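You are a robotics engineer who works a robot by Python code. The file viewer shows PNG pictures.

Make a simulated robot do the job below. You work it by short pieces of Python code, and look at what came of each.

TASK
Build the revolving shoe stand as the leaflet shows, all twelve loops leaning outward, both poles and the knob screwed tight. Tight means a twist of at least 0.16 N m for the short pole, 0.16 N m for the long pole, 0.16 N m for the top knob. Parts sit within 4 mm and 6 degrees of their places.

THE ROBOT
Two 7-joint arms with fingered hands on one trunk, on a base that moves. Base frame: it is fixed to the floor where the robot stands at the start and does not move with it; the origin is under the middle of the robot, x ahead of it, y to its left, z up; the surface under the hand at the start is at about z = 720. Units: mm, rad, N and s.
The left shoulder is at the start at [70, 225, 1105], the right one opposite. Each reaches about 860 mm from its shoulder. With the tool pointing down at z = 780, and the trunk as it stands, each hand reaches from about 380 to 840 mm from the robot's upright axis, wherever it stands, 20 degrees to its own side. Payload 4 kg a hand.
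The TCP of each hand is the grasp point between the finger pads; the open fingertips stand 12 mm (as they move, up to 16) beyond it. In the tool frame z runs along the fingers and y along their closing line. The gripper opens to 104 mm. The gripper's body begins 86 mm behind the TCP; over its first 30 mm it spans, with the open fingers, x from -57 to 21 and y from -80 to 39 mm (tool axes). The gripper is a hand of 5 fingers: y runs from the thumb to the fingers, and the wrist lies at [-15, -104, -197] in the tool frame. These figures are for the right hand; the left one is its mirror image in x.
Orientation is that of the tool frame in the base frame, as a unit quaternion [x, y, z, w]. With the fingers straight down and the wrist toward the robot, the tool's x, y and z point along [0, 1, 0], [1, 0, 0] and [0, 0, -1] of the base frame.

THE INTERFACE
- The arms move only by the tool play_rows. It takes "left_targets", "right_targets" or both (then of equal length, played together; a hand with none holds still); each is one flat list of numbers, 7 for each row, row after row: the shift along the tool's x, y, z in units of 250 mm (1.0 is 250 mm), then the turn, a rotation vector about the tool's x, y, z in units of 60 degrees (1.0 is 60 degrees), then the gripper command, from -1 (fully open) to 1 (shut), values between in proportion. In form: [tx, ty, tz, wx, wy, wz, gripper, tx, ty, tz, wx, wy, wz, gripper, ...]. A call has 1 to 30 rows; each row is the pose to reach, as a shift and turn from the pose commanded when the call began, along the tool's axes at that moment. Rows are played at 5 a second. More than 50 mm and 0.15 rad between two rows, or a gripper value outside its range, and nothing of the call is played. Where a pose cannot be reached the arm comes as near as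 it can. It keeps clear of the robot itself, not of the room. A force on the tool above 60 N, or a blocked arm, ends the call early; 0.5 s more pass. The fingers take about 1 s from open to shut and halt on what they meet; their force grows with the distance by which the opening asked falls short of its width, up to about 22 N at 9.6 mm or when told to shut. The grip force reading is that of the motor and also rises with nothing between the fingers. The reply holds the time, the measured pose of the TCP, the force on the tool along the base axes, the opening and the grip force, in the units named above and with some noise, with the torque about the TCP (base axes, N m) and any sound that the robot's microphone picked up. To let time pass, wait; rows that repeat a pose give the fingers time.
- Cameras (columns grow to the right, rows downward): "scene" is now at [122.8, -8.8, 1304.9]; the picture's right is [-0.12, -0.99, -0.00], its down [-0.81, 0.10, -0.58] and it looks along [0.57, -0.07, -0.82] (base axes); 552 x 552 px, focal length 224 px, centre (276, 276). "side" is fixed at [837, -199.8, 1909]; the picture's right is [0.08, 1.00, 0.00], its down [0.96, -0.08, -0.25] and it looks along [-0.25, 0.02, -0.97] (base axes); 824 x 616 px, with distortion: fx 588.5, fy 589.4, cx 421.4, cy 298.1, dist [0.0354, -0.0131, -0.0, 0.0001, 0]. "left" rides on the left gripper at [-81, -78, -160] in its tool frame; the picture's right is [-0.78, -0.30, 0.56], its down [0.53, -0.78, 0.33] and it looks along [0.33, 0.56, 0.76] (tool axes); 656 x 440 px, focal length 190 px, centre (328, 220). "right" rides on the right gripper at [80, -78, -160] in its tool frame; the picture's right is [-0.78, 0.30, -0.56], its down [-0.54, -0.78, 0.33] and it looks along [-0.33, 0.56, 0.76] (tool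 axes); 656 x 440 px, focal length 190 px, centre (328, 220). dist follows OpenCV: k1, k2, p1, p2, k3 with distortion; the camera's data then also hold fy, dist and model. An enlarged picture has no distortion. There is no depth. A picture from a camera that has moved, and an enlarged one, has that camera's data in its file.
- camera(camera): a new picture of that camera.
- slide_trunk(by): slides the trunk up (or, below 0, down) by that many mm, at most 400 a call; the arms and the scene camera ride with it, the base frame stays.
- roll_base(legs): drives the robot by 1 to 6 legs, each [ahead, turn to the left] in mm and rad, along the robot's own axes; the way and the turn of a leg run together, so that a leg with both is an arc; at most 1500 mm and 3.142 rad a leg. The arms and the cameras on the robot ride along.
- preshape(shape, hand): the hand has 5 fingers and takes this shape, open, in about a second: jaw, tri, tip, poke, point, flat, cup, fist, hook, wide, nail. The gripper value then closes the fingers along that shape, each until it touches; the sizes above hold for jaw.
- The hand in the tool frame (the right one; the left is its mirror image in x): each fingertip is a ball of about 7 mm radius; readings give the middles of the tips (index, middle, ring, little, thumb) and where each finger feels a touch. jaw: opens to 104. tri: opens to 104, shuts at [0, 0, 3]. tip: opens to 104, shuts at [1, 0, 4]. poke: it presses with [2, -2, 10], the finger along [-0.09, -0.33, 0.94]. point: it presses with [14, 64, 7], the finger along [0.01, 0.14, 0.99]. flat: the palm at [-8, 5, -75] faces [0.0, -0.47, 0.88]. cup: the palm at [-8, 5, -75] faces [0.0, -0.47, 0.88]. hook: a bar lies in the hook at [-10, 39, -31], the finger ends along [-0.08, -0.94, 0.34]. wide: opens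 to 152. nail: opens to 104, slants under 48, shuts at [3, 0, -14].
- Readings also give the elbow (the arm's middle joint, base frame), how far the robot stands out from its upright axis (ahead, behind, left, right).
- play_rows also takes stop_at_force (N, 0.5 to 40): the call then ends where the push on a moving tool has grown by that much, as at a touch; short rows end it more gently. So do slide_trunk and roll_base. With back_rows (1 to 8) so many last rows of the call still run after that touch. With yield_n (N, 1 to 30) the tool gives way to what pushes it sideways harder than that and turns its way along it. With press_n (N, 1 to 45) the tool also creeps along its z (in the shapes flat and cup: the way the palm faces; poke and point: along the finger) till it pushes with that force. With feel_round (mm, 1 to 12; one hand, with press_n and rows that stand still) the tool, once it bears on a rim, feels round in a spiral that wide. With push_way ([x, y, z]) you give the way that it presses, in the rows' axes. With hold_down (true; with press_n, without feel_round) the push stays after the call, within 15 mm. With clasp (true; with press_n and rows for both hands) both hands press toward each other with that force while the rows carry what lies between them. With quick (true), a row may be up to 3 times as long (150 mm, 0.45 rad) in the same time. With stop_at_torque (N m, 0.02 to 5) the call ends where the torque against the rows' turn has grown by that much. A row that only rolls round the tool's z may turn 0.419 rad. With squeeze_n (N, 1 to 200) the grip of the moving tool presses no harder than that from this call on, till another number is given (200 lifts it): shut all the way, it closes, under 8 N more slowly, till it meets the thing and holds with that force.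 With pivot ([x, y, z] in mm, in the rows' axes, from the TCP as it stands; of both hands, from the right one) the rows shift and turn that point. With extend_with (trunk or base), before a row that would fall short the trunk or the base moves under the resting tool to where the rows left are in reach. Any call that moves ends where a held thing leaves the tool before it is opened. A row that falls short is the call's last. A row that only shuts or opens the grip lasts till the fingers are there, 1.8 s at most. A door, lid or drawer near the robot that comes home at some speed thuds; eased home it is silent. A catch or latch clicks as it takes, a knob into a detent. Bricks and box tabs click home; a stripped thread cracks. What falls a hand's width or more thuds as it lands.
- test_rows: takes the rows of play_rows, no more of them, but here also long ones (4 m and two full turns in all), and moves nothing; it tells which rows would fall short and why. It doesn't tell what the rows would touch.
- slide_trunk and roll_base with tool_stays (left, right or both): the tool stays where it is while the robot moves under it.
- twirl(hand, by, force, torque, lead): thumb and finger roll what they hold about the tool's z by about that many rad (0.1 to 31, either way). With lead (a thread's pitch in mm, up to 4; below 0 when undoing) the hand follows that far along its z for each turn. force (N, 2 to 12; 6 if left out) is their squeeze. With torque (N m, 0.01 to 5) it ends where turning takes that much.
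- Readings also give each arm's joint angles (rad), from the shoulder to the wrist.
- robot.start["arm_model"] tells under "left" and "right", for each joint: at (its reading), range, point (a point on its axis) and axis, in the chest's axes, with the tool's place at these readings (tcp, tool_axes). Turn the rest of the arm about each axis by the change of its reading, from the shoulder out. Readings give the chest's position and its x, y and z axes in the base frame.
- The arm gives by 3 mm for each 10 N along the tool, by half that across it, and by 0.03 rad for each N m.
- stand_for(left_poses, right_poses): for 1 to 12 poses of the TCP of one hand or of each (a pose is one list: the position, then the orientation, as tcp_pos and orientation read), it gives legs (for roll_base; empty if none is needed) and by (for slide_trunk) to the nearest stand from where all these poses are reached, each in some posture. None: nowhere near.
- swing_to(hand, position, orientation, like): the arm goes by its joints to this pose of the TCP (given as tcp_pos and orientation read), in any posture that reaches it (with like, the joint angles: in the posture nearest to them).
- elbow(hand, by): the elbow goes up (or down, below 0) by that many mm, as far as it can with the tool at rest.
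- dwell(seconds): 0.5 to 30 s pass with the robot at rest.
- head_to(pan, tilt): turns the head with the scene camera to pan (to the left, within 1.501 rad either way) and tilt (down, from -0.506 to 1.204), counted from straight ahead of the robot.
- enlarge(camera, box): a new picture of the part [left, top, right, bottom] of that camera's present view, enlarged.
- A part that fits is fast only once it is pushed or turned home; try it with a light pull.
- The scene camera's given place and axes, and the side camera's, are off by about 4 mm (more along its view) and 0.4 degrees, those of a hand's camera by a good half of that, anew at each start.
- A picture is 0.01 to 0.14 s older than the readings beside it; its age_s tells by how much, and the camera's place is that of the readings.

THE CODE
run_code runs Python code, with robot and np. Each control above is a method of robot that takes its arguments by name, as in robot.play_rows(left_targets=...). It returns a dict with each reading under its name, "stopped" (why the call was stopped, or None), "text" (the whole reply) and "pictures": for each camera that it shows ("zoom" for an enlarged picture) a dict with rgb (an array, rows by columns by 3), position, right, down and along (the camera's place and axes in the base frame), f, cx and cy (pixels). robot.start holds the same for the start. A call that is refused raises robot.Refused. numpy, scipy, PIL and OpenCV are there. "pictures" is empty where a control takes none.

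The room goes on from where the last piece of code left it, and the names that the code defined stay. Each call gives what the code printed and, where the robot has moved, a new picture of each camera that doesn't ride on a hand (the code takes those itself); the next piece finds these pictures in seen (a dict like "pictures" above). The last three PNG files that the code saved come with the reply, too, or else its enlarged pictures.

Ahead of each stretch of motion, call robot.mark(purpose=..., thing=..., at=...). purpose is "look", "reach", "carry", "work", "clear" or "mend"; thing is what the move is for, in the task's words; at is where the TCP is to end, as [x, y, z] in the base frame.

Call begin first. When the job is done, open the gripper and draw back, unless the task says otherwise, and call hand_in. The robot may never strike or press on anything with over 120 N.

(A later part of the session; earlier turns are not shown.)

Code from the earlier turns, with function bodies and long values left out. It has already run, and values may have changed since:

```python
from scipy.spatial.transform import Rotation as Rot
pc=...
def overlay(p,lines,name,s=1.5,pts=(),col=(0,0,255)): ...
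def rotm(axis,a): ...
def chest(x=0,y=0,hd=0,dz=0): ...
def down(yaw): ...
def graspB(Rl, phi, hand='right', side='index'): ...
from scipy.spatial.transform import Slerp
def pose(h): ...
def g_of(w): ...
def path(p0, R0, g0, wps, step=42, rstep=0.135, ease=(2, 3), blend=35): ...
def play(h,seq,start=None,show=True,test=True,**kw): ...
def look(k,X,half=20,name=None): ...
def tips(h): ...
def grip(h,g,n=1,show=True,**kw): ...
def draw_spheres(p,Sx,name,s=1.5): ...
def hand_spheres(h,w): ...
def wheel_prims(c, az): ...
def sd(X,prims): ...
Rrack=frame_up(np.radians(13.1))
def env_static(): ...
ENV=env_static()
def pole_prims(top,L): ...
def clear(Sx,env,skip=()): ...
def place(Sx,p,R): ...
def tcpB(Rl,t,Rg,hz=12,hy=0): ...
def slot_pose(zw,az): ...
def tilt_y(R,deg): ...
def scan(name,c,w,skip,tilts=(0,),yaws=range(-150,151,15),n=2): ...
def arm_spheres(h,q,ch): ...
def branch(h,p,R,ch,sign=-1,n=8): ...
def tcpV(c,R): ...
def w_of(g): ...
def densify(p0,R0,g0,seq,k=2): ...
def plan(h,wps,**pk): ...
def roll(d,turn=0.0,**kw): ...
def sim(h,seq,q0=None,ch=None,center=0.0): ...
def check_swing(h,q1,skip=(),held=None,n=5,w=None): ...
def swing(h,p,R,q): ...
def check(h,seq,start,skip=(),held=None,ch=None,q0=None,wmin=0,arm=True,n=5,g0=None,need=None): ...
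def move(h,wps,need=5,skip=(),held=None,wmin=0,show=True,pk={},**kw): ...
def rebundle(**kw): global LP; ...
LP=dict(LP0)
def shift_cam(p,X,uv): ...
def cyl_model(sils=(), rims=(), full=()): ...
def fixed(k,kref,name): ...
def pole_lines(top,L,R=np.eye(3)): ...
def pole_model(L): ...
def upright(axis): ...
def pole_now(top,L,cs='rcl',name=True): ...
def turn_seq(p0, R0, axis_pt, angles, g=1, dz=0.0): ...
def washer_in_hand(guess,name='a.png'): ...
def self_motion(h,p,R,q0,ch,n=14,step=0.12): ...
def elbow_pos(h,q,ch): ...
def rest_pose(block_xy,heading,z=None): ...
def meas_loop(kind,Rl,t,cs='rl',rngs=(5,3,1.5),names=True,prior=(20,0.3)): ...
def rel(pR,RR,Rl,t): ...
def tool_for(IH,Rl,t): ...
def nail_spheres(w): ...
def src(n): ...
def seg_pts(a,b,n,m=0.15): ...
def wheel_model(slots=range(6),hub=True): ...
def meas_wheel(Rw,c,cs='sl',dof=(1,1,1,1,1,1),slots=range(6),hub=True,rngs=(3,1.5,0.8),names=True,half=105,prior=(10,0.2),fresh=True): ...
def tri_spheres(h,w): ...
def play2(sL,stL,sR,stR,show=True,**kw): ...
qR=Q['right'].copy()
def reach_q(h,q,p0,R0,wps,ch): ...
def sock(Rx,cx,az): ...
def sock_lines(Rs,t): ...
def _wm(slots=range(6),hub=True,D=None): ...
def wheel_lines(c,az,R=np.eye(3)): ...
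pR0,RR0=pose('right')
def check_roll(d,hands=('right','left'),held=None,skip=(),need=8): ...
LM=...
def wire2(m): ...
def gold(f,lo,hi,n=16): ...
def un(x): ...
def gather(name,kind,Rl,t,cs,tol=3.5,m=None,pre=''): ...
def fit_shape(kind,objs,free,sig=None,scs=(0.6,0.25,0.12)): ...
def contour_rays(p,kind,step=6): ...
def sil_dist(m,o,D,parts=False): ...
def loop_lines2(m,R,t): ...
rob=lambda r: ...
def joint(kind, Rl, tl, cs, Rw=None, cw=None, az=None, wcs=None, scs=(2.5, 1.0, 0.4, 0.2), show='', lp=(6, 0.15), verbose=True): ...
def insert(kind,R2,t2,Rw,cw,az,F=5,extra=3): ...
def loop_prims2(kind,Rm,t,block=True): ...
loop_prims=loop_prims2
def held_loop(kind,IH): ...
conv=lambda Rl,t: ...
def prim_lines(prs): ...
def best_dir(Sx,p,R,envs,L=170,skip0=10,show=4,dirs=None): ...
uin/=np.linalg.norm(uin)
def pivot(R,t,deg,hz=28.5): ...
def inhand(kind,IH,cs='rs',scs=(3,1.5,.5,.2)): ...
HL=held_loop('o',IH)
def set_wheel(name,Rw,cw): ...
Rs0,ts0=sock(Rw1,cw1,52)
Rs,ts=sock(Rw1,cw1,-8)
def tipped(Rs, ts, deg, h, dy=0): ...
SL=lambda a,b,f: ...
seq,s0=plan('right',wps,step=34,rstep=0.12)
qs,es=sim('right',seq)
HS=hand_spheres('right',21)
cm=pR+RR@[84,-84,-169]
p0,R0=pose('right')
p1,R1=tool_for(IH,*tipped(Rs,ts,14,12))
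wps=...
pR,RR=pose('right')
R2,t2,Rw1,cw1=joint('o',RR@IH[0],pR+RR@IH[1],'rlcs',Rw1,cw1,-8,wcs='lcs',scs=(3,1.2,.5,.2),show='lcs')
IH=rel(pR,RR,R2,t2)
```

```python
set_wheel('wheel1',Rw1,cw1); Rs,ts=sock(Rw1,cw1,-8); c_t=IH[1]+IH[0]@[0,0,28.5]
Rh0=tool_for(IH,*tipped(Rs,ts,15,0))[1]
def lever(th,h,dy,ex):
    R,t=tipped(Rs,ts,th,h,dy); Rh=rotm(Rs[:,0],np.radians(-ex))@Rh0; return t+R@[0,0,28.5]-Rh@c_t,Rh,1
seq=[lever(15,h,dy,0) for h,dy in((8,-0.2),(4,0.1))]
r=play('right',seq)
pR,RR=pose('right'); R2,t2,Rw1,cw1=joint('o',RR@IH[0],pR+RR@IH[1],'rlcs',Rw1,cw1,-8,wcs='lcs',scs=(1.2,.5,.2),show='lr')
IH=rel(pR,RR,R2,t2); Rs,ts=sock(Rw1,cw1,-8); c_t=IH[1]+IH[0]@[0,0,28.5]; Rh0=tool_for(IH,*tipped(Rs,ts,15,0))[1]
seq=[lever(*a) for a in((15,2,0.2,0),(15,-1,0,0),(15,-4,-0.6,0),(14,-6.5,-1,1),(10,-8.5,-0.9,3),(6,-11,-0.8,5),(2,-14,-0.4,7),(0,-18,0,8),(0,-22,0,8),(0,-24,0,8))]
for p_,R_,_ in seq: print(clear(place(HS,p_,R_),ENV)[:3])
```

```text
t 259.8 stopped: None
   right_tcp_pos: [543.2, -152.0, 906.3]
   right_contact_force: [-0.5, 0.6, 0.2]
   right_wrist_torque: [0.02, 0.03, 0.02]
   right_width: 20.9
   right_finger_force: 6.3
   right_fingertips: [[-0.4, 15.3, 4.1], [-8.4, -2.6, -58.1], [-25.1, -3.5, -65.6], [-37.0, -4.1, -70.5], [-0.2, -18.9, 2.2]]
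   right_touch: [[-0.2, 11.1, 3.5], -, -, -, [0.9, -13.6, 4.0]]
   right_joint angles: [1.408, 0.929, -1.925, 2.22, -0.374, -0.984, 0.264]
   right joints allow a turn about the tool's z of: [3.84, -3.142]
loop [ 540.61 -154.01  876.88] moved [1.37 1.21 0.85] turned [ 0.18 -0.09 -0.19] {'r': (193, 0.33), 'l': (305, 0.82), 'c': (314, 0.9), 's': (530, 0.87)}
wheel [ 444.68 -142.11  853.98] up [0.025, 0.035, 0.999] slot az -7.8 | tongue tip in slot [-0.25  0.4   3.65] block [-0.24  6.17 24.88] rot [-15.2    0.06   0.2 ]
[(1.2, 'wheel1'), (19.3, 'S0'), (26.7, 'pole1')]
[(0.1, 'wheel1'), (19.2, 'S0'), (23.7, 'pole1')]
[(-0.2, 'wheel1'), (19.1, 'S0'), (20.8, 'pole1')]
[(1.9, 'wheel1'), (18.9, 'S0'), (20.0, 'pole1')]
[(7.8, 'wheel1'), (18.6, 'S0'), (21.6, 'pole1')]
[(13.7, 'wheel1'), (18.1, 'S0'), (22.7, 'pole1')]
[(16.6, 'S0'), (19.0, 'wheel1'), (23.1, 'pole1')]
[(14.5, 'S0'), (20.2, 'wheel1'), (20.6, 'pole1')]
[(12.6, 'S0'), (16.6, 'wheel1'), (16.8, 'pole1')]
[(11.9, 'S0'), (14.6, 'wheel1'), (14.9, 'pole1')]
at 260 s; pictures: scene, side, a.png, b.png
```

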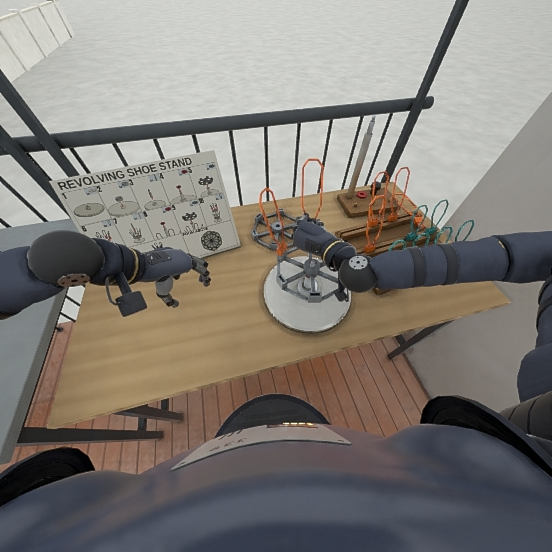

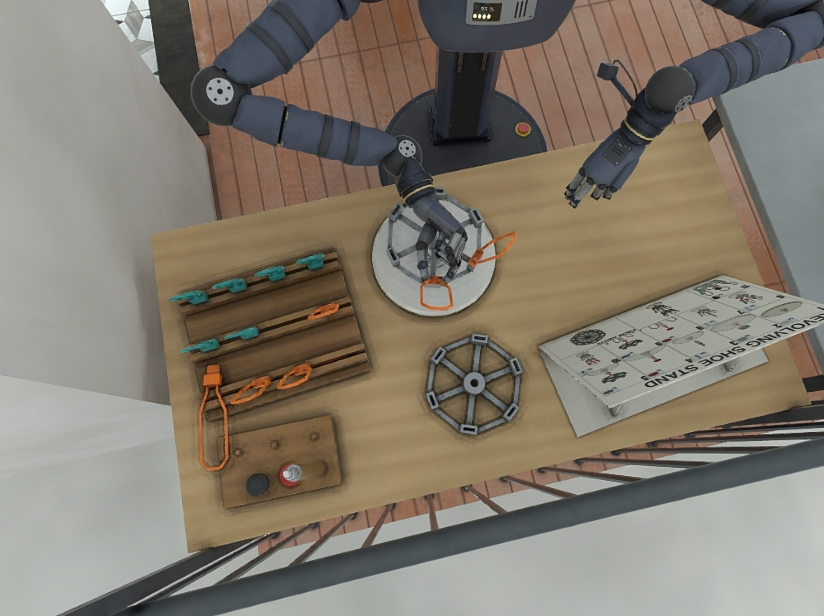

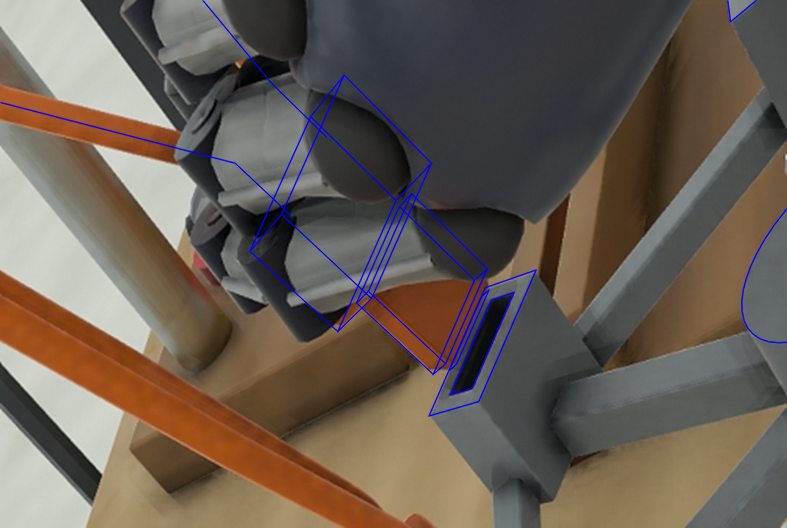

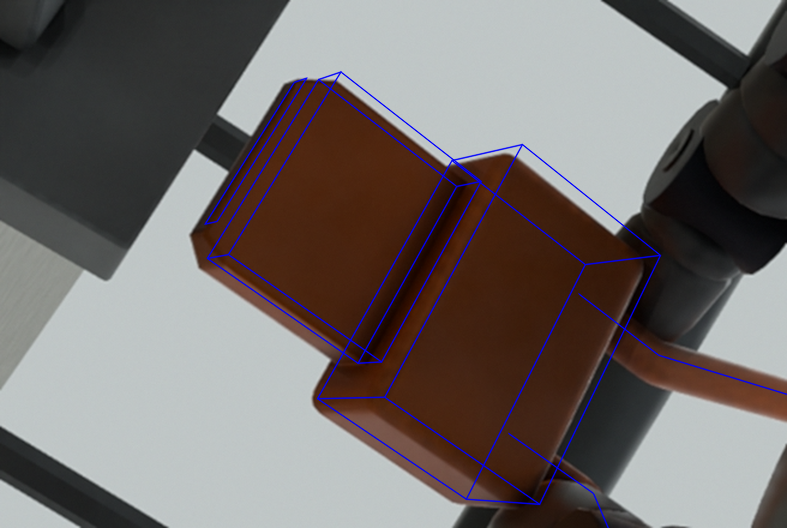

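```python
r=play('right',seq,(pR,RR),stop_at_force=5)
pR,RR=pose('right'); R2,t2,Rw1,cw1=joint('o',Rs,ts,'lcs',Rw1,cw1,-8,wcs='lcs',scs=(4,2,1,.4,.2),show='ls'); look('r_k',[ts],45,'c.png');
```

```text
t 262.3 stopped: None
   right_tcp_pos: [529.7, -151.3, 880.6]
   right_contact_force: [-0.2, -0.3, 2.4]
   right_wrist_torque: [0.03, -0.04, -0.02]
   right_width: 18.6
   right_finger_force: 10.2
   right_fingertips: [[-0.4, 15.3, 4.1], [-8.4, -2.6, -58.1], [-25.1, -3.5, -65.6], [-37.0, -4.1, -70.5], [-0.1, -16.9, 3.5]]
   right_touch: [[2.5, 12.8, 4.3], -, -, -, [0.7, -11.3, 4.9]]
   right_joint angles: [1.41, 0.927, -1.927, 2.239, -0.23, -0.979, 0.239]
   right joints allow a turn about the tool's z of: [3.84, -3.316]
loop [ 532.85 -155.32  851.61] moved [-0.99 -1.04 -0.54] turned [-1.1  -0.28  1.62] {'l': (249, 0.75), 'c': (330, 0.95), 's': (448, 0.53)}
wheel [ 443.63 -143.17  854.97] up [0.044, 0.013, 0.999] slot az -7.9 | tongue tip in slot [  0.33   0.17 -21.55] block [-0.2   0.11  0.44] rot [ 0.14 -1.37  1.68]
at 262 s; pictures: scene, side, a.png, b.png, c.png
```

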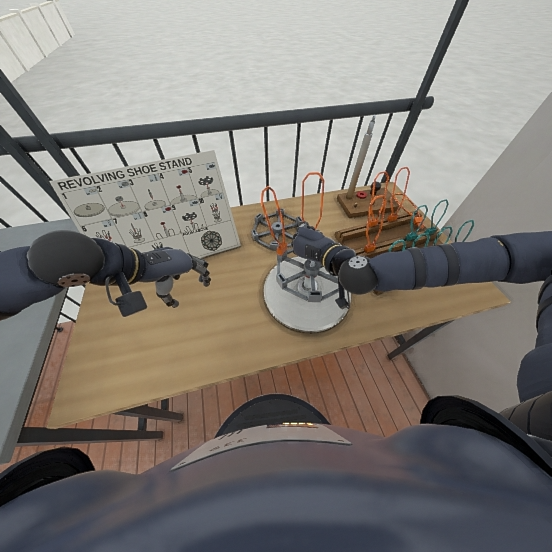

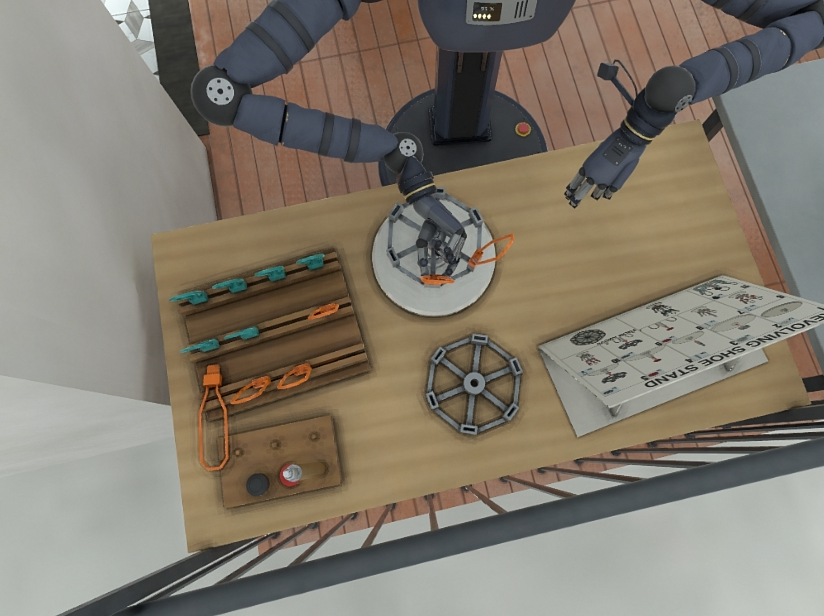

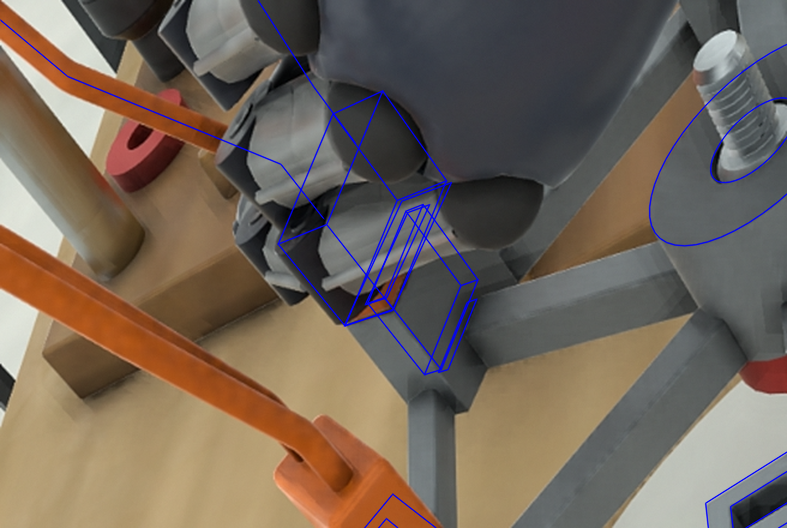

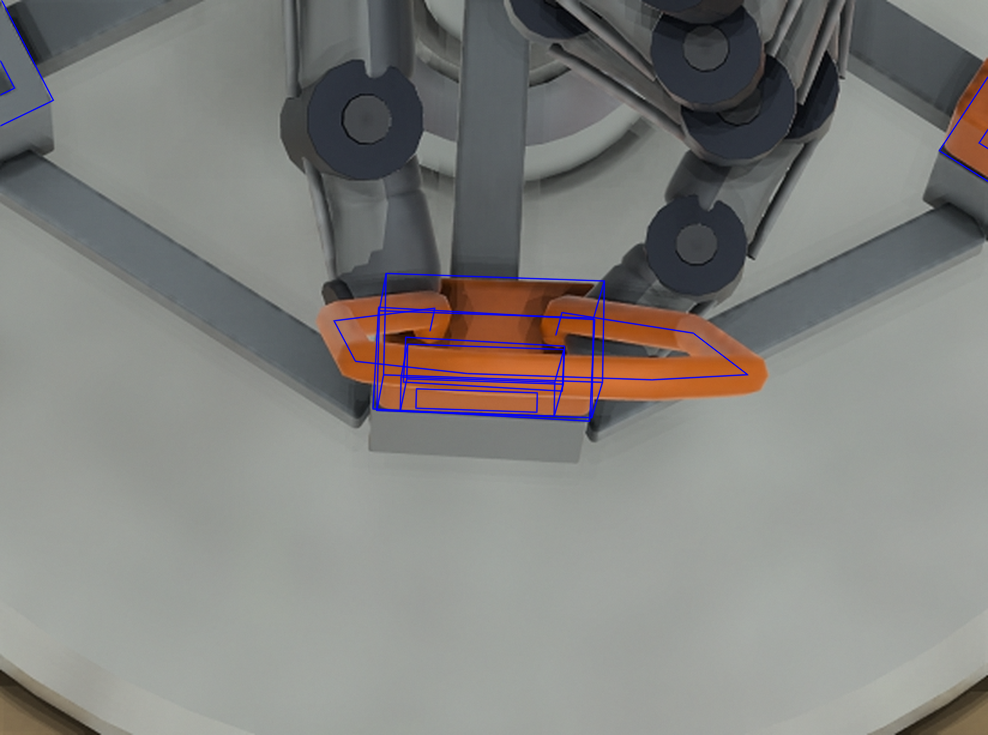

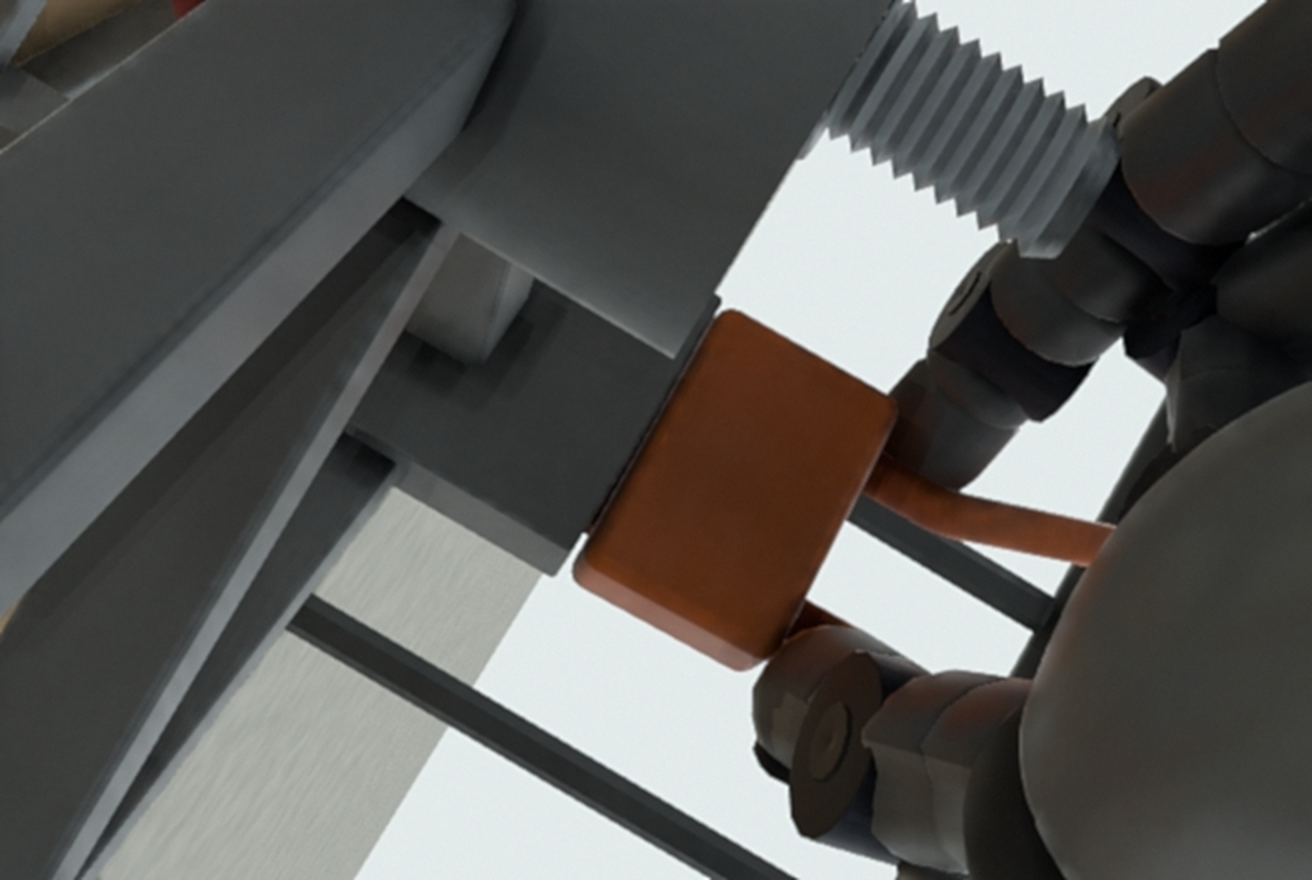

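```python
set_wheel('wheel1',Rw1,cw1); ENV['S1']=loop_prims('o',R2,t2); Rs0,ts0=sock(Rw1,cw1,52); ENV['S0']=loop_prims('o',Rs0,ts0-[0,0,1])
for n in('O3','O2','O1','L3'):
    k,Rl,t=LP[n]; R_,t_=joint(k,Rl,t,'s',scs=(1.5,.5,.2),lp=(1.5,.1)); LP[n]=(k,R_,t_); ENV[n]=loop_prims(k,R_,t_)
def scan_phi(n,phis,w=40,hz=12,yaws=(0,)):
    k,Rl,t=LP[n]
    for phi in phis:
      for yw in yaws:
        Rg_=graspB(Rl@rotm([0,0,1],np.radians(yw)),phi); pg_=tcpB(Rl,t,Rg_,hz=hz)
        E=dict(ENV); E[n]=ENV[n][1:8]
        print(n,phi,yw,clear(place(hand_spheres('right',w),pg_,Rg_),E)[:5],[ (xs,)+tuple(np.round(reach_q('right',qR,pR0+[xs+26,0,0],RR0,[(pg_+[0,0,160],Rg_,0),(pg_,None,0)],chest(xs,0,0,-4))[1:4],2).tolist()) for xs in(-26,20,60)])
scan_phi('O3',(4,8,12,16,22))
```

```text
loop [ 684.37 -499.17  761.7 ] moved [ 0.11 -0.28  0.53] turned [-0.12 -0.05  0.51] {'s': (532, 1.0)}
loop [ 666.48 -421.07  761.59] moved [ 0.1  -0.22  0.5 ] turned [-0.11 -0.1   0.3 ] {'s': (588, 0.89)}
loop [ 550.84 -365.43  761.07] moved [-0.16 -0.13  0.16] turned [-0.15 -0.14 -0.06] {'s': (279, 0.91)}
loop [ 662.01 -597.37  755.97] moved [-0.1  -0.27  2.39] turned [-2.3  -1.99 -4.45] {'s': (516, 0.94)}
O3 4 0 [(-1.7, 'O3'), (3.7, 'rack'), (4.8, 'O2'), (16.9, 'T5'), (28.7, 'O1')] [(-26, 0.0, 0.35, 4.0), (20, 0.0, 0.49, 4.0), (60, 0.0, 0.46, 6.0)]
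O3 8 0 [(2.5, 'O3'), (3.7, 'rack'), (6.0, 'O2'), (10.7, 'T5'), (22.8, 'O1')] [(-26, 0.0, 0.49, 4.0), (20, 0.0, 0.49, 4.0), (60, 0.0, 0.48, 4.0)]
O3 12 0 [(3.8, 'rack'), (5.1, 'T5'), (5.5, 'O2'), (6.8, 'O3'), (19.1, 'O1')] [(-26, 0.0, 0.49, 4.0), (20, 0.0, 0.48, 4.0), (60, 0.0, 0.48, 4.0)]
O3 16 0 [(-0.7, 'T5'), (3.8, 'rack'), (9.8, 'O3'), (10.0, 'O2'), (17.7, 'O1')] [(-26, 0.0, 0.49, 4.0), (20, 0.0, 0.48, 4.0), (60, 0.0, 0.47, 4.0)]
O3 22 0 [(-8.1, 'T5'), (3.9, 'rack'), (12.2, 'O3'), (19.0, 'O1'), (20.0, 'O2')] [(-26, 0.0, 0.49, 4.0), (20, 0.0, 0.48, 4.0), (60, 0.0, 0.47, 4.0)]
at 262 s; pictures: 1062_zoom.png, 1064_zoom.png, 1066_zoom.png
```

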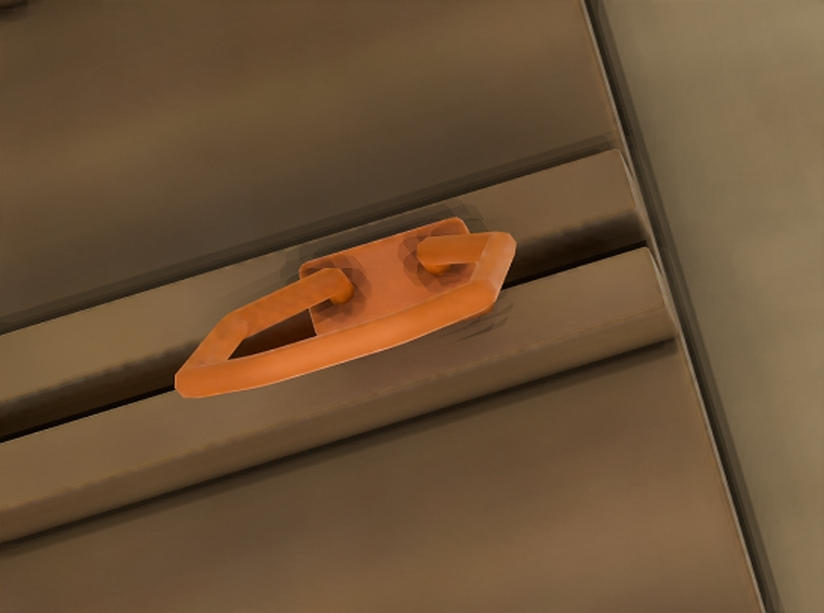

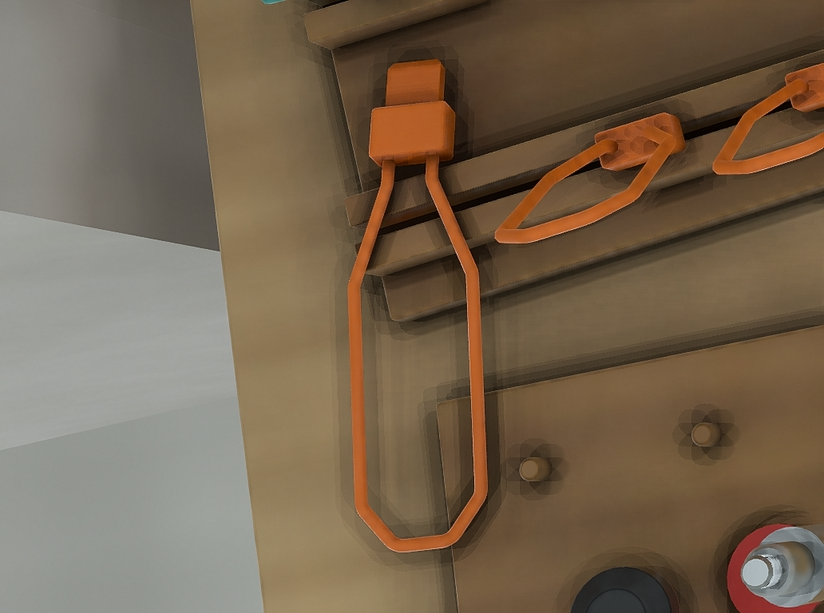

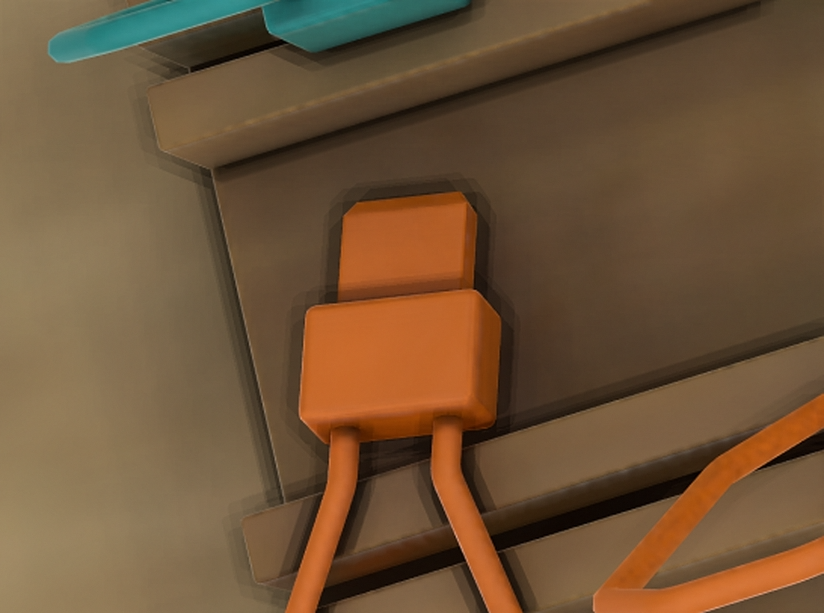

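```python
def best_dir(Sx,p,R,envs,L=190,skip0=14,show=3,own=None,A=np.arange(-.3,.41,.05),B=np.arange(-.4,.41,.1)):
    E={n:ENV[n] for n in envs if n in ENV}
    if own: E[own]=ENV[own][1:8]
    S0=place(Sx,p,R); out=[]; ss=np.arange(skip0,L,11)
    for a in A:
        for b in B:
            u=Rrack@np.array([b,a,1.]); u/=np.linalg.norm(u)
            Sall=np.concatenate([S0+np.r_[u*s,0] for s in ss]); Sall=Sall[Sall[:,2]-Sall[:,3]<945]
            out.append((clear(Sall,E)[:3],round(float(a),2),round(float(b),2),u))
    out.sort(key=lambda x:-x[0][0][0]+2*np.hypot(x[1],x[2]))
    for o in out[:show]: print(o[:3])
    return out[0][3]
near=('rack','O1','O2','O3','T1','T2','T3','T4','T5','T6','L3')
k,Rl,t=LP['O3']; Rg_=graspB(Rl,11); pg_=tcpB(Rl,t,Rg_,hz=12)
uin=best_dir(hand_spheres('right',42),pg_,Rg_,near,own='O3')
p0,R0=pose('right'); g=g_of(36)
wps=[(p0-R0[:,2]*22+[0,0,22],None,None),([485,-175,975],SL(R0,down(40),0.35),None),([520,-300,1030],down(15),g_of(42)),(pg_+uin*235+[-25,10,0],Rg_,None),(pg_+uin*180,None,None),(pg_+uin*25,None,None)]
seq=[(p0,R0,g)]+path(p0,R0,g,wps); check('right',seq,(p0,R0),g0=g,n=9); print(sim('right',seq)[0][::3])
```

```text
([(4.4, 'T5'), (4.9, 'O3'), (14.2, 'O2')], -0.05, -0.0)
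([(3.5, 'T5'), (3.7, 'O3'), (15.6, 'O2')], -0.1, 0.1)
([(3.2, 'O3'), (5.1, 'T5'), (13.7, 'O2')], -0.0, -0.0)
35 rows; ik err 0.0 margin 0.1 j 4 | ['hand-S1:3.1@0', 'hand-T5:4.4@34', 'hand-O3:4.7@33', 'hand-S0:8.6@0', 'hand-O2:16.0@33', 'hand-pole1:16.2@0', 'hand-wheel1:16.3@0', 'hand-rack:28.7@34', 'hand-T6:30.5@34'] q [ 1.44  0.67 -1.74  0.76  1.   -1.17  1.71]
[[ 1.41  0.93 -1.93  2.24 -0.23 -0.98  0.24]
 [ 1.55  0.98 -1.87  2.39  0.08 -1.06  0.21]
 [ 1.76  1.07 -1.73  2.39  0.68 -1.06  0.25]
 [ 1.83  1.13 -1.66  2.26  1.   -1.08  0.34]
 [ 1.87  1.17 -1.61  2.07  1.28 -1.14  0.4 ]
 [ 1.89  1.18 -1.59  1.87  1.45 -1.22  0.51]
 [ 1.89  1.16 -1.62  1.79  1.28 -1.29  0.84]
 [ 1.88  1.1  -1.66  1.65  1.14 -1.38  1.15]
 [ 1.85  0.99 -1.69  1.42  1.07 -1.48  1.41]
 [ 1.8   0.83 -1.7   1.08  1.04 -1.53  1.59]
 [ 1.6   0.74 -1.73  0.89  1.02 -1.33  1.65]
 [ 1.45  0.67 -1.75  0.77  1.01 -1.18  1.71]]
at 262 s; pictures: none, as the robot has not moved
```

```python
robot.mark(purpose='reach',thing='orange loop',at=pg_.tolist())
wps=wps[:4]+[(pg_+uin*185,None,None)]
seq=[(p0,R0,g)]+path(p0,R0,g,wps,rstep=0.143); check('right',seq,(p0,R0),g0=g,n=6,need=2)
r=play('right',seq,(p0,R0))
R_,t_=joint('o',Rl,t,'r',scs=(1.5,.5,.2),lp=(2,.03)); overlay(pc['r_f'],loop_lines2(LM['o'],R_,t_),'a.png',1.5); print(pose('right')[0]-(pg_+uin*185))
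for az in(52,-8): joint('o',*sock(Rw1,cw1,az),'lcs',Rw1,cw1,az,scs=(2,1,.4,.2))
```

```text
30 rows; ik err 0.0 margin 0.1 j 4 | ['hand-S1:3.1@0', 'hand-S0:8.6@0', 'hand-pole1:16.2@0', 'hand-wheel1:16.3@0', 'hand-O3:57.8@29', 'hand-O2:66.0@29'] q [ 1.71  0.75 -1.71  0.9   1.04 -1.43  1.58]
t 269.6 stopped: None
   right_tcp_pos: [676.7, -499.2, 961.1]
   right_contact_force: [-0.1, 0.8, 0.8]
   right_wrist_torque: [0.02, -0.03, -0.01]
   right_width: 42.0
   right_finger_force: 0.1
   right_fingertips: [[0.3, 27.9, 4.1], [-8.6, -3.7, -47.8], [-24.9, -6.7, -54.4], [-36.7, -8.8, -62.0], [0.3, -29.0, 3.0]]
   right_joint angles: [1.723, 0.744, -1.726, 0.894, 1.052, -1.422, 1.574]
   right joints allow a turn about the tool's z of: [0.349, -1.92]
loop [ 685.34 -499.49  763.35] moved [ 0.97 -0.33  1.65] turned [0.12 0.17 0.38] {'r': (392, 0.87)}
[ 3.18 -0.32 -2.16]
loop [498.52 -72.39 852.09] moved [-0.26 -0.25  0.53] turned [ 0.1  -0.06 -0.17] {'l': (274, 0.78), 'c': (451, 0.89), 's': (535, 0.81)}
wheel [ 443.33 -143.31  855.4 ] up [0.041, 0.018, 0.999] slot az 52.0 | tongue tip in slot [ -0.26  -0.01 -21.78] block [-0.17 -0.08  0.22] rot [ 0.17  0.24 -0.  ]
loop [ 532.6  -155.56  852.19] moved [-0.09 -0.06  1.01] turned [ 0.34 -0.03  1.31] {'l': (377, 0.77), 'c': (488, 0.87), 's': (471, 0.55)}
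wheel [ 443.39 -143.31  855.19] up [0.042, 0.017, 0.999] slot az -8.1 | tongue tip in slot [ -0.45   0.16 -21.5 ] block [-0.38  0.1   0.5 ] rot [0.15 0.16 1.5 ]
at 270 s; pictures: scene, side, a.png
```

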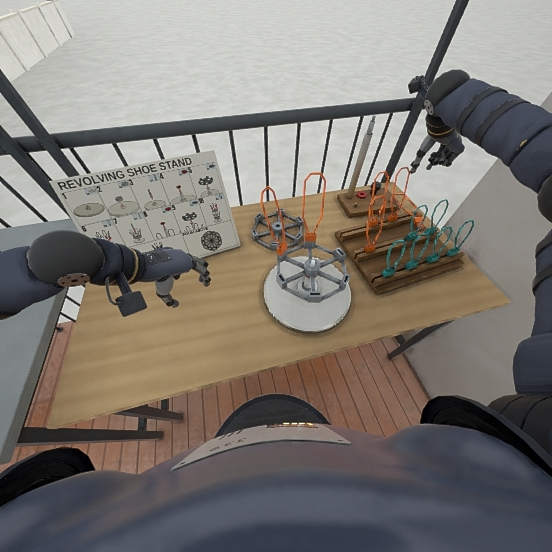

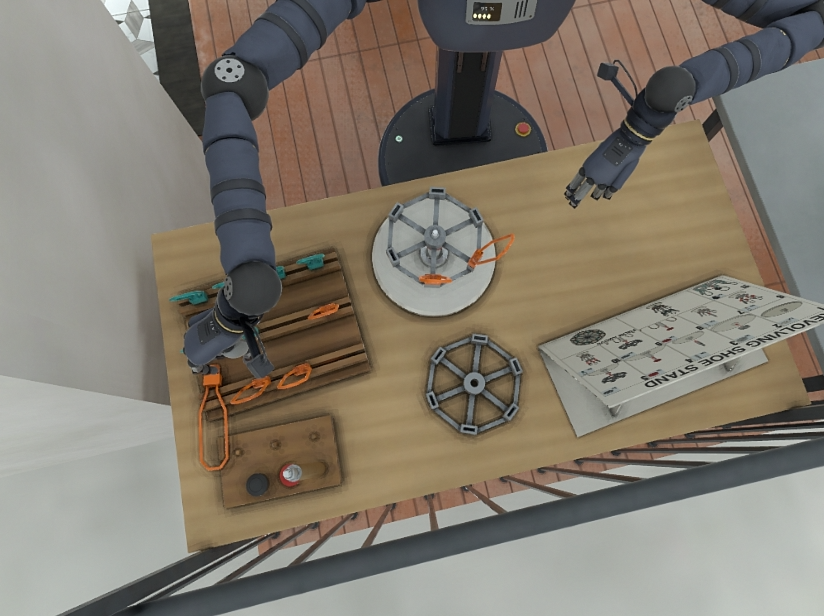

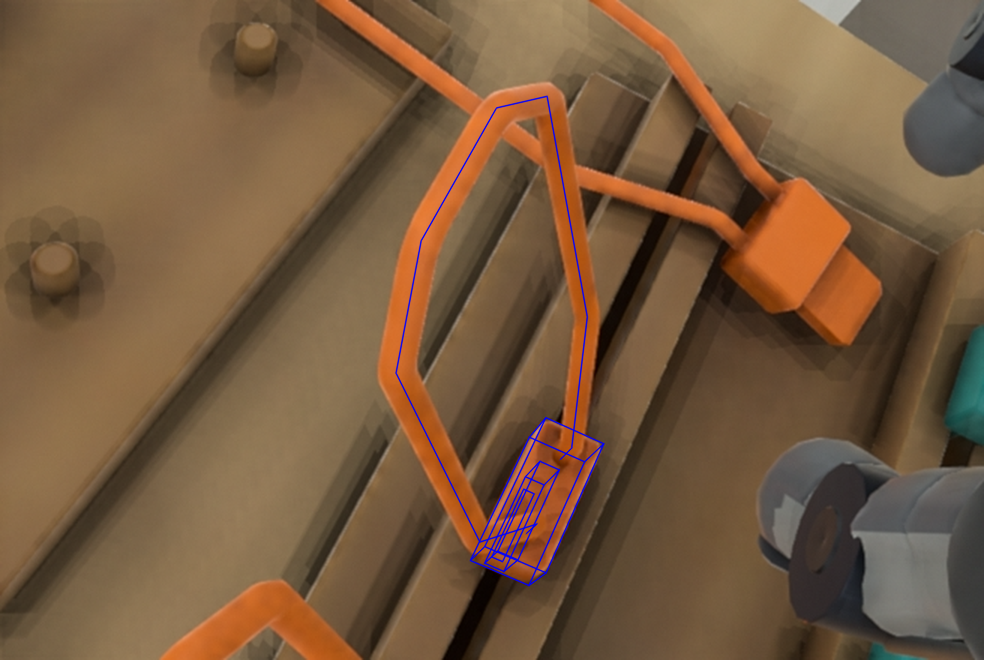

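```python
def pick_standing(n,R_,t_,phi,uin,hz=12,w=41,close=True):
    kind=LP[n][0]; Rg_=graspB(R_,phi); pg_=tcpB(R_,t_,Rg_,hz=hz); p0,R0=pose('right'); L=(p0-pg_)@uin
    r=move('right',[(pg_+uin*(L*0.7),Rg_,g_of(w)),(pg_,None,None)],need=1.5,skip=(n,),pk=dict(step=36,ease=(2,4)))
    R2,t2=joint(kind,R_,t_,'r',scs=(1.5,.5,.2),lp=(3,.05),show='r'); f=(tips('right')[[0,4]]-t2)@R2; print('fingers in loop frame',f.round(1).tolist())
    mid=f.mean(0)
    if close and abs(mid[1])<2.8 and 9<mid[2]<15.5 and abs(mid[0])<3:
        r=grip('right',1,squeeze_n=14,show=False); print('grip',r['right_width'],r['right_finger_force'],r['right_touch'])
        R2,t2=joint(kind,R2,t2,'r',scs=(2,.7,.2),lp=(3,.08),show='r'); IH=rel(*pose('right'),R2,t2); print('fingers',((tips('right')[[0,4]]-t2)@R2).round(1).tolist()); return R2,t2,IH
    print('NOT CLOSED'); return R2,t2,None
R2,t2,IH=pick_standing('O3',R_,t_,11,uin)
```

```text
9 rows; ik err 0.0 margin 0.6 j 6 | ['hand-T5:5.0@6', 'hand-rack:5.3@8', 'hand-O2:7.1@8', 'hand-O1:22.2@8', 'arm-O1:24.9@8'] q [ 1.4   0.63 -1.76  0.7   1.02 -1.11  1.71]
t 271.7 stopped: None
   right_tcp_pos: [682.3, -498.0, 780.1]
   right_contact_force: [0.8, 0.2, -0.7]
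   right_wrist_torque: [-0.01, 0.03, 0.01]
   right_width: 42.0
   right_finger_force: 0.0
   right_fingertips: [[0.3, 27.9, 4.1], [-8.6, -3.7, -47.8], [-24.9, -6.7, -54.4], [-36.7, -8.8, -62.0], [0.3, -29.0, 3.0]]
   right_joint angles: [1.401, 0.651, -1.74, 0.726, 0.998, -1.131, 1.714]
   right joints allow a turn about the tool's z of: [0.175, -1.047]
loop [ 684.1  -497.68  763.67] moved [-1.25  1.82  0.32] turned [-0.03 -1.7   1.16] {'r': (289, 0.42)}
fingers in loop frame [[29.7, -2.6, 10.9], [-27.2, -1.6, 13.5]]
grip 25.7 14.3 [[1.0, 14.7, 4.1], None, None, None, [0.0, -16.5, 2.7]]
loop [ 682.48 -493.3   762.34] moved [-1.62  4.38 -1.33] turned [-0.08  1.38 -0.5 ] {'r': (270, 0.47)}
fingers [[26.0, -0.8, 12.5], [-15.7, -1.3, 14.5]]
at 273 s; pictures: scene, side, a.png
```

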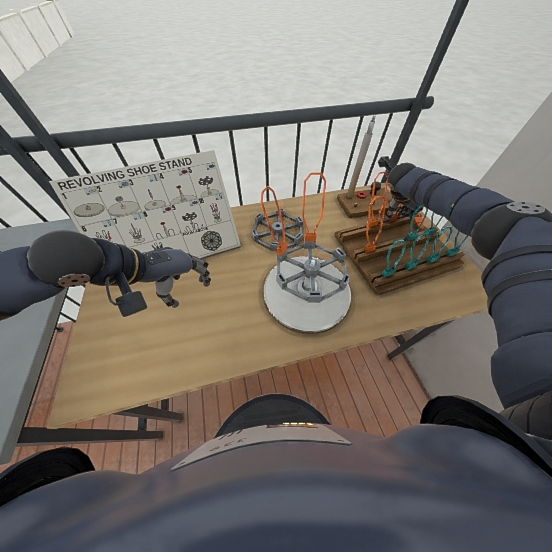

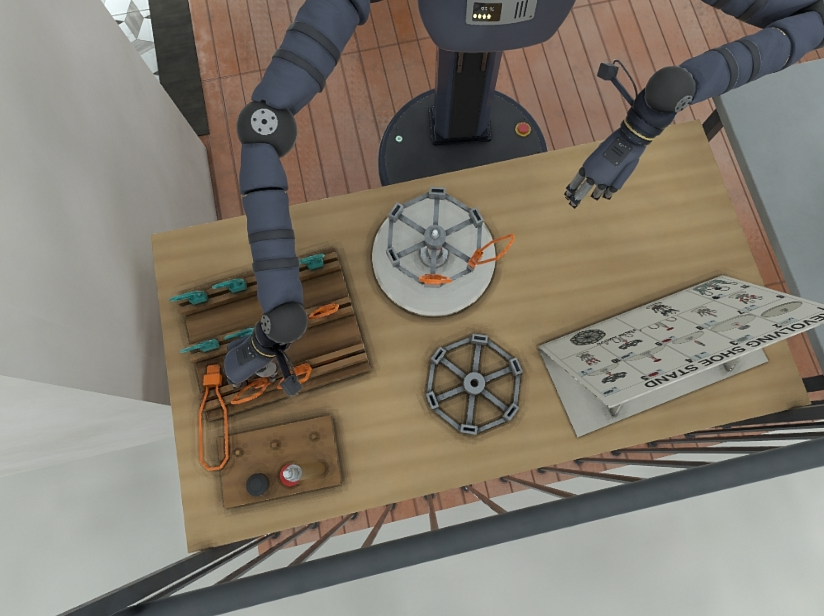

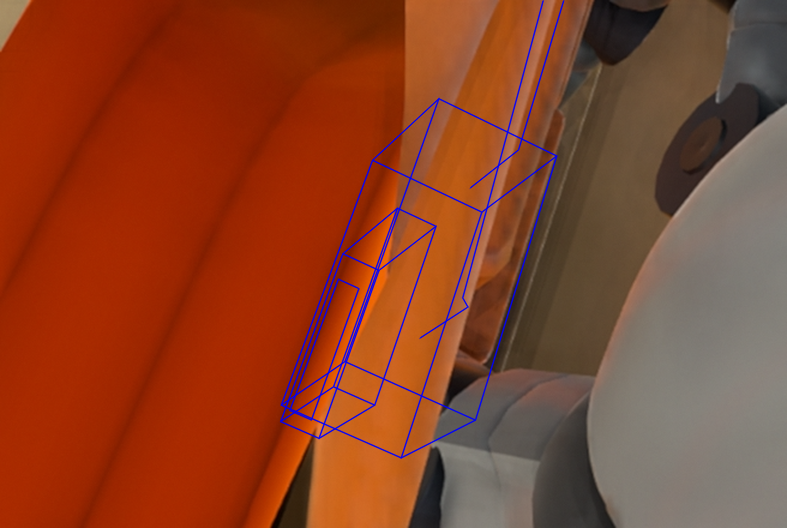

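```python
ENV.pop('O3'); p0,R0=pose('right'); IH=rel(p0,R0,R_,t_); IH[1][1]=-0.7; HL=held_loop('o',IH); print(IH)
for nm,az in(('S0',52),('S1',-8)): ENV[nm]=loop_prims('o',*sock(Rw1,cw1,az))
Rs,ts=sock(Rw1,cw1,112); p1,R1=tool_for(IH,Rs,ts+Rs@[0,0,22+7])
up=R_[:,2]
for mid in ([([560,-400,1000],0.15),([440,-250,985],0.55),([420,-120,950],0.95)],[([560,-400,1000],0.1),([450,-260,960],0.3),([425,-130,945],0.9)]):
    wps=[(p0+up*32,None,None),(p0+uin*200,None,None)]+[(p,SL(R0,R1,f),None) for p,f in mid]+[(p1+[0,0,28],R1,None),(p1,R1,None)]
    seq=path(p0,R0,1,wps,blend=25); check('right',seq,(p0,R0),held=HL,wmin=30,n=12,skip=('rack',))
print(sim('right',seq)[0][::3])
for az in(112,92,72,52):
    d=rotm([0,0,1],np.radians(az-112)); Rw_=d@Rw1; E=dict(ENV,S0=loop_prims('o',*sock(Rw_,cw1,az-60)),S1=loop_prims('o',*sock(Rw_,cw1,az-120)))
    pp,RR_=tool_for(IH,*sock(Rw_,cw1,az)); print(az,clear(place(hand_spheres('right',42),pp,RR_),E,('wheel1',))[:3])
```

```text
(array([[ 0.  ,  0.98,  0.19],
       [ 1.  , -0.  ,  0.  ],
       [ 0.  ,  0.19, -0.98]]), array([ 0.53, -0.7 , 16.36]))
24 rows; ik err 0.0 margin 0.19 j 4 | ['hand-T5:4.0@0', 'held-wheel1:6.9@23', 'hand-O2:13.9@0', 'hand-O1:26.5@0', 'hand-T6:27.0@0', 'held-O2:27.0@0', 'hand-S0:27.3@23', 'arm-O1:29.4@0', 'held-table:30.1@0', 'hand-wheel1:34.4@23', 'held-pole1:49.4@19', 'hand-L3:49.9@0'] q [ 1.63  0.82 -1.69  2.26  1.06 -1.08  1.28]
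26 rows; ik err 0.0 margin 0.18 j 4 | ['hand-T5:4.0@0', 'held-wheel1:6.9@25', 'hand-O2:13.9@0', 'hand-O1:26.5@0', 'hand-T6:27.0@0', 'held-O2:27.0@0', 'hand-S0:27.3@25', 'arm-O1:29.4@0', 'held-table:30.1@0', 'hand-wheel1:34.4@25', 'held-pole1:40.2@20', 'hand-L3:49.9@0'] q [ 1.63  0.82 -1.69  2.26  1.06 -1.08  1.28]
[[ 1.42  0.66 -1.74  0.74  1.   -1.15  1.7 ]
 [ 1.61  0.74 -1.72  0.89  1.02 -1.34  1.64]
 [ 1.78  0.87 -1.7   1.21  1.03 -1.54  1.65]
 [ 1.84  1.05 -1.68  1.76  1.07 -1.71  1.82]
 [ 1.82  1.07 -1.67  2.16  1.1  -1.73  1.98]
 [ 1.8   1.06 -1.66  2.32  1.09 -1.6   1.86]
 [ 1.77  1.05 -1.65  2.34  1.12 -1.37  1.57]
 [ 1.74  0.98 -1.64  2.3   1.19 -1.16  1.26]
 [ 1.65  0.82 -1.68  2.26  1.09 -1.08  1.27]]
112 [(26.5, 'S0'), (40.8, 'pole1'), (84.5, 'S1')]
92 [(26.5, 'S0'), (41.0, 'pole1'), (84.5, 'S1')]
72 [(26.5, 'S0'), (41.1, 'pole1'), (84.5, 'S1')]
52 [(26.5, 'S0'), (41.2, 'pole1'), (84.5, 'S1')]
at 273 s; pictures: none, as the robot has not moved
```

```python
robot.mark(purpose='carry',thing='orange loop',at=tool_for(IH,Rs,ts)[0].tolist())
wps=[(p0+up*32,None,None),(p0+uin*200,None,None)]+[(p,SL(R0,R1,f),None) for p,f in [([560,-400,1000],0.15),([440,-250,985],0.55),([420,-120,950],0.95)]]+[(p1+[0,0,28],R1,None),(p1,R1,None)]
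r=play('right',path(p0,R0,1,wps,blend=25,ease=(3,3)),(p0,R0))
pR,RR=pose('right'); R2,t2,Rw1,cw1=joint('o',RR@IH[0],pR+RR@IH[1],'rlcs',Rw1,cw1,112,wcs='lcs',scs=(2.5,1.2,.5,.2),show='lrc'); print(rel(pR,RR,R2,t2))
```

```text
t 278.7 stopped: None
   right_tcp_pos: [415.1, -58.8, 901.6]
   right_contact_force: [0.2, 0.1, -0.4]
   right_wrist_torque: [0.0, -0.04, -0.05]
   right_width: 25.1
   right_finger_force: 14.0
   right_fingertips: [[1.0, 19.7, 4.7], [-9.1, -3.2, -59.5], [-24.6, -4.3, -66.0], [-37.5, -5.7, -70.8], [0.7, -20.7, 3.0]]
   right_touch: [[1.2, 14.9, 4.0], -, -, -, [0.9, -16.0, 2.6]]
   right_joint angles: [1.655, 0.81, -1.691, 2.26, 1.075, -1.073, 1.288]
   right joints allow a turn about the tool's z of: [1.92, -3.84]
loop [413.8  -58.72 886.58] moved [ 1.6  -0.18  0.56] turned [-2.04  1.57  4.79] {'r': (402, 0.2), 'l': (331, 0.55), 'c': (366, 0.27), 's': (282, 0.49)}
wheel [ 444.87 -142.92  855.79] up [0.041, 0.017, 0.999] slot az 112.2 | tongue tip in slot [ 1.15 -0.89  8.92] block [ 1.73 -0.3  30.91] rot [-1.47  1.55  4.38]
(array([[ 0.08,  0.97,  0.22],
       [ 1.  , -0.09,  0.03],
       [ 0.05,  0.22, -0.97]]), array([-0.09,  0.7 , 15.6 ]))
at 279 s; pictures: scene, side, a.png, b.png, c.png
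```

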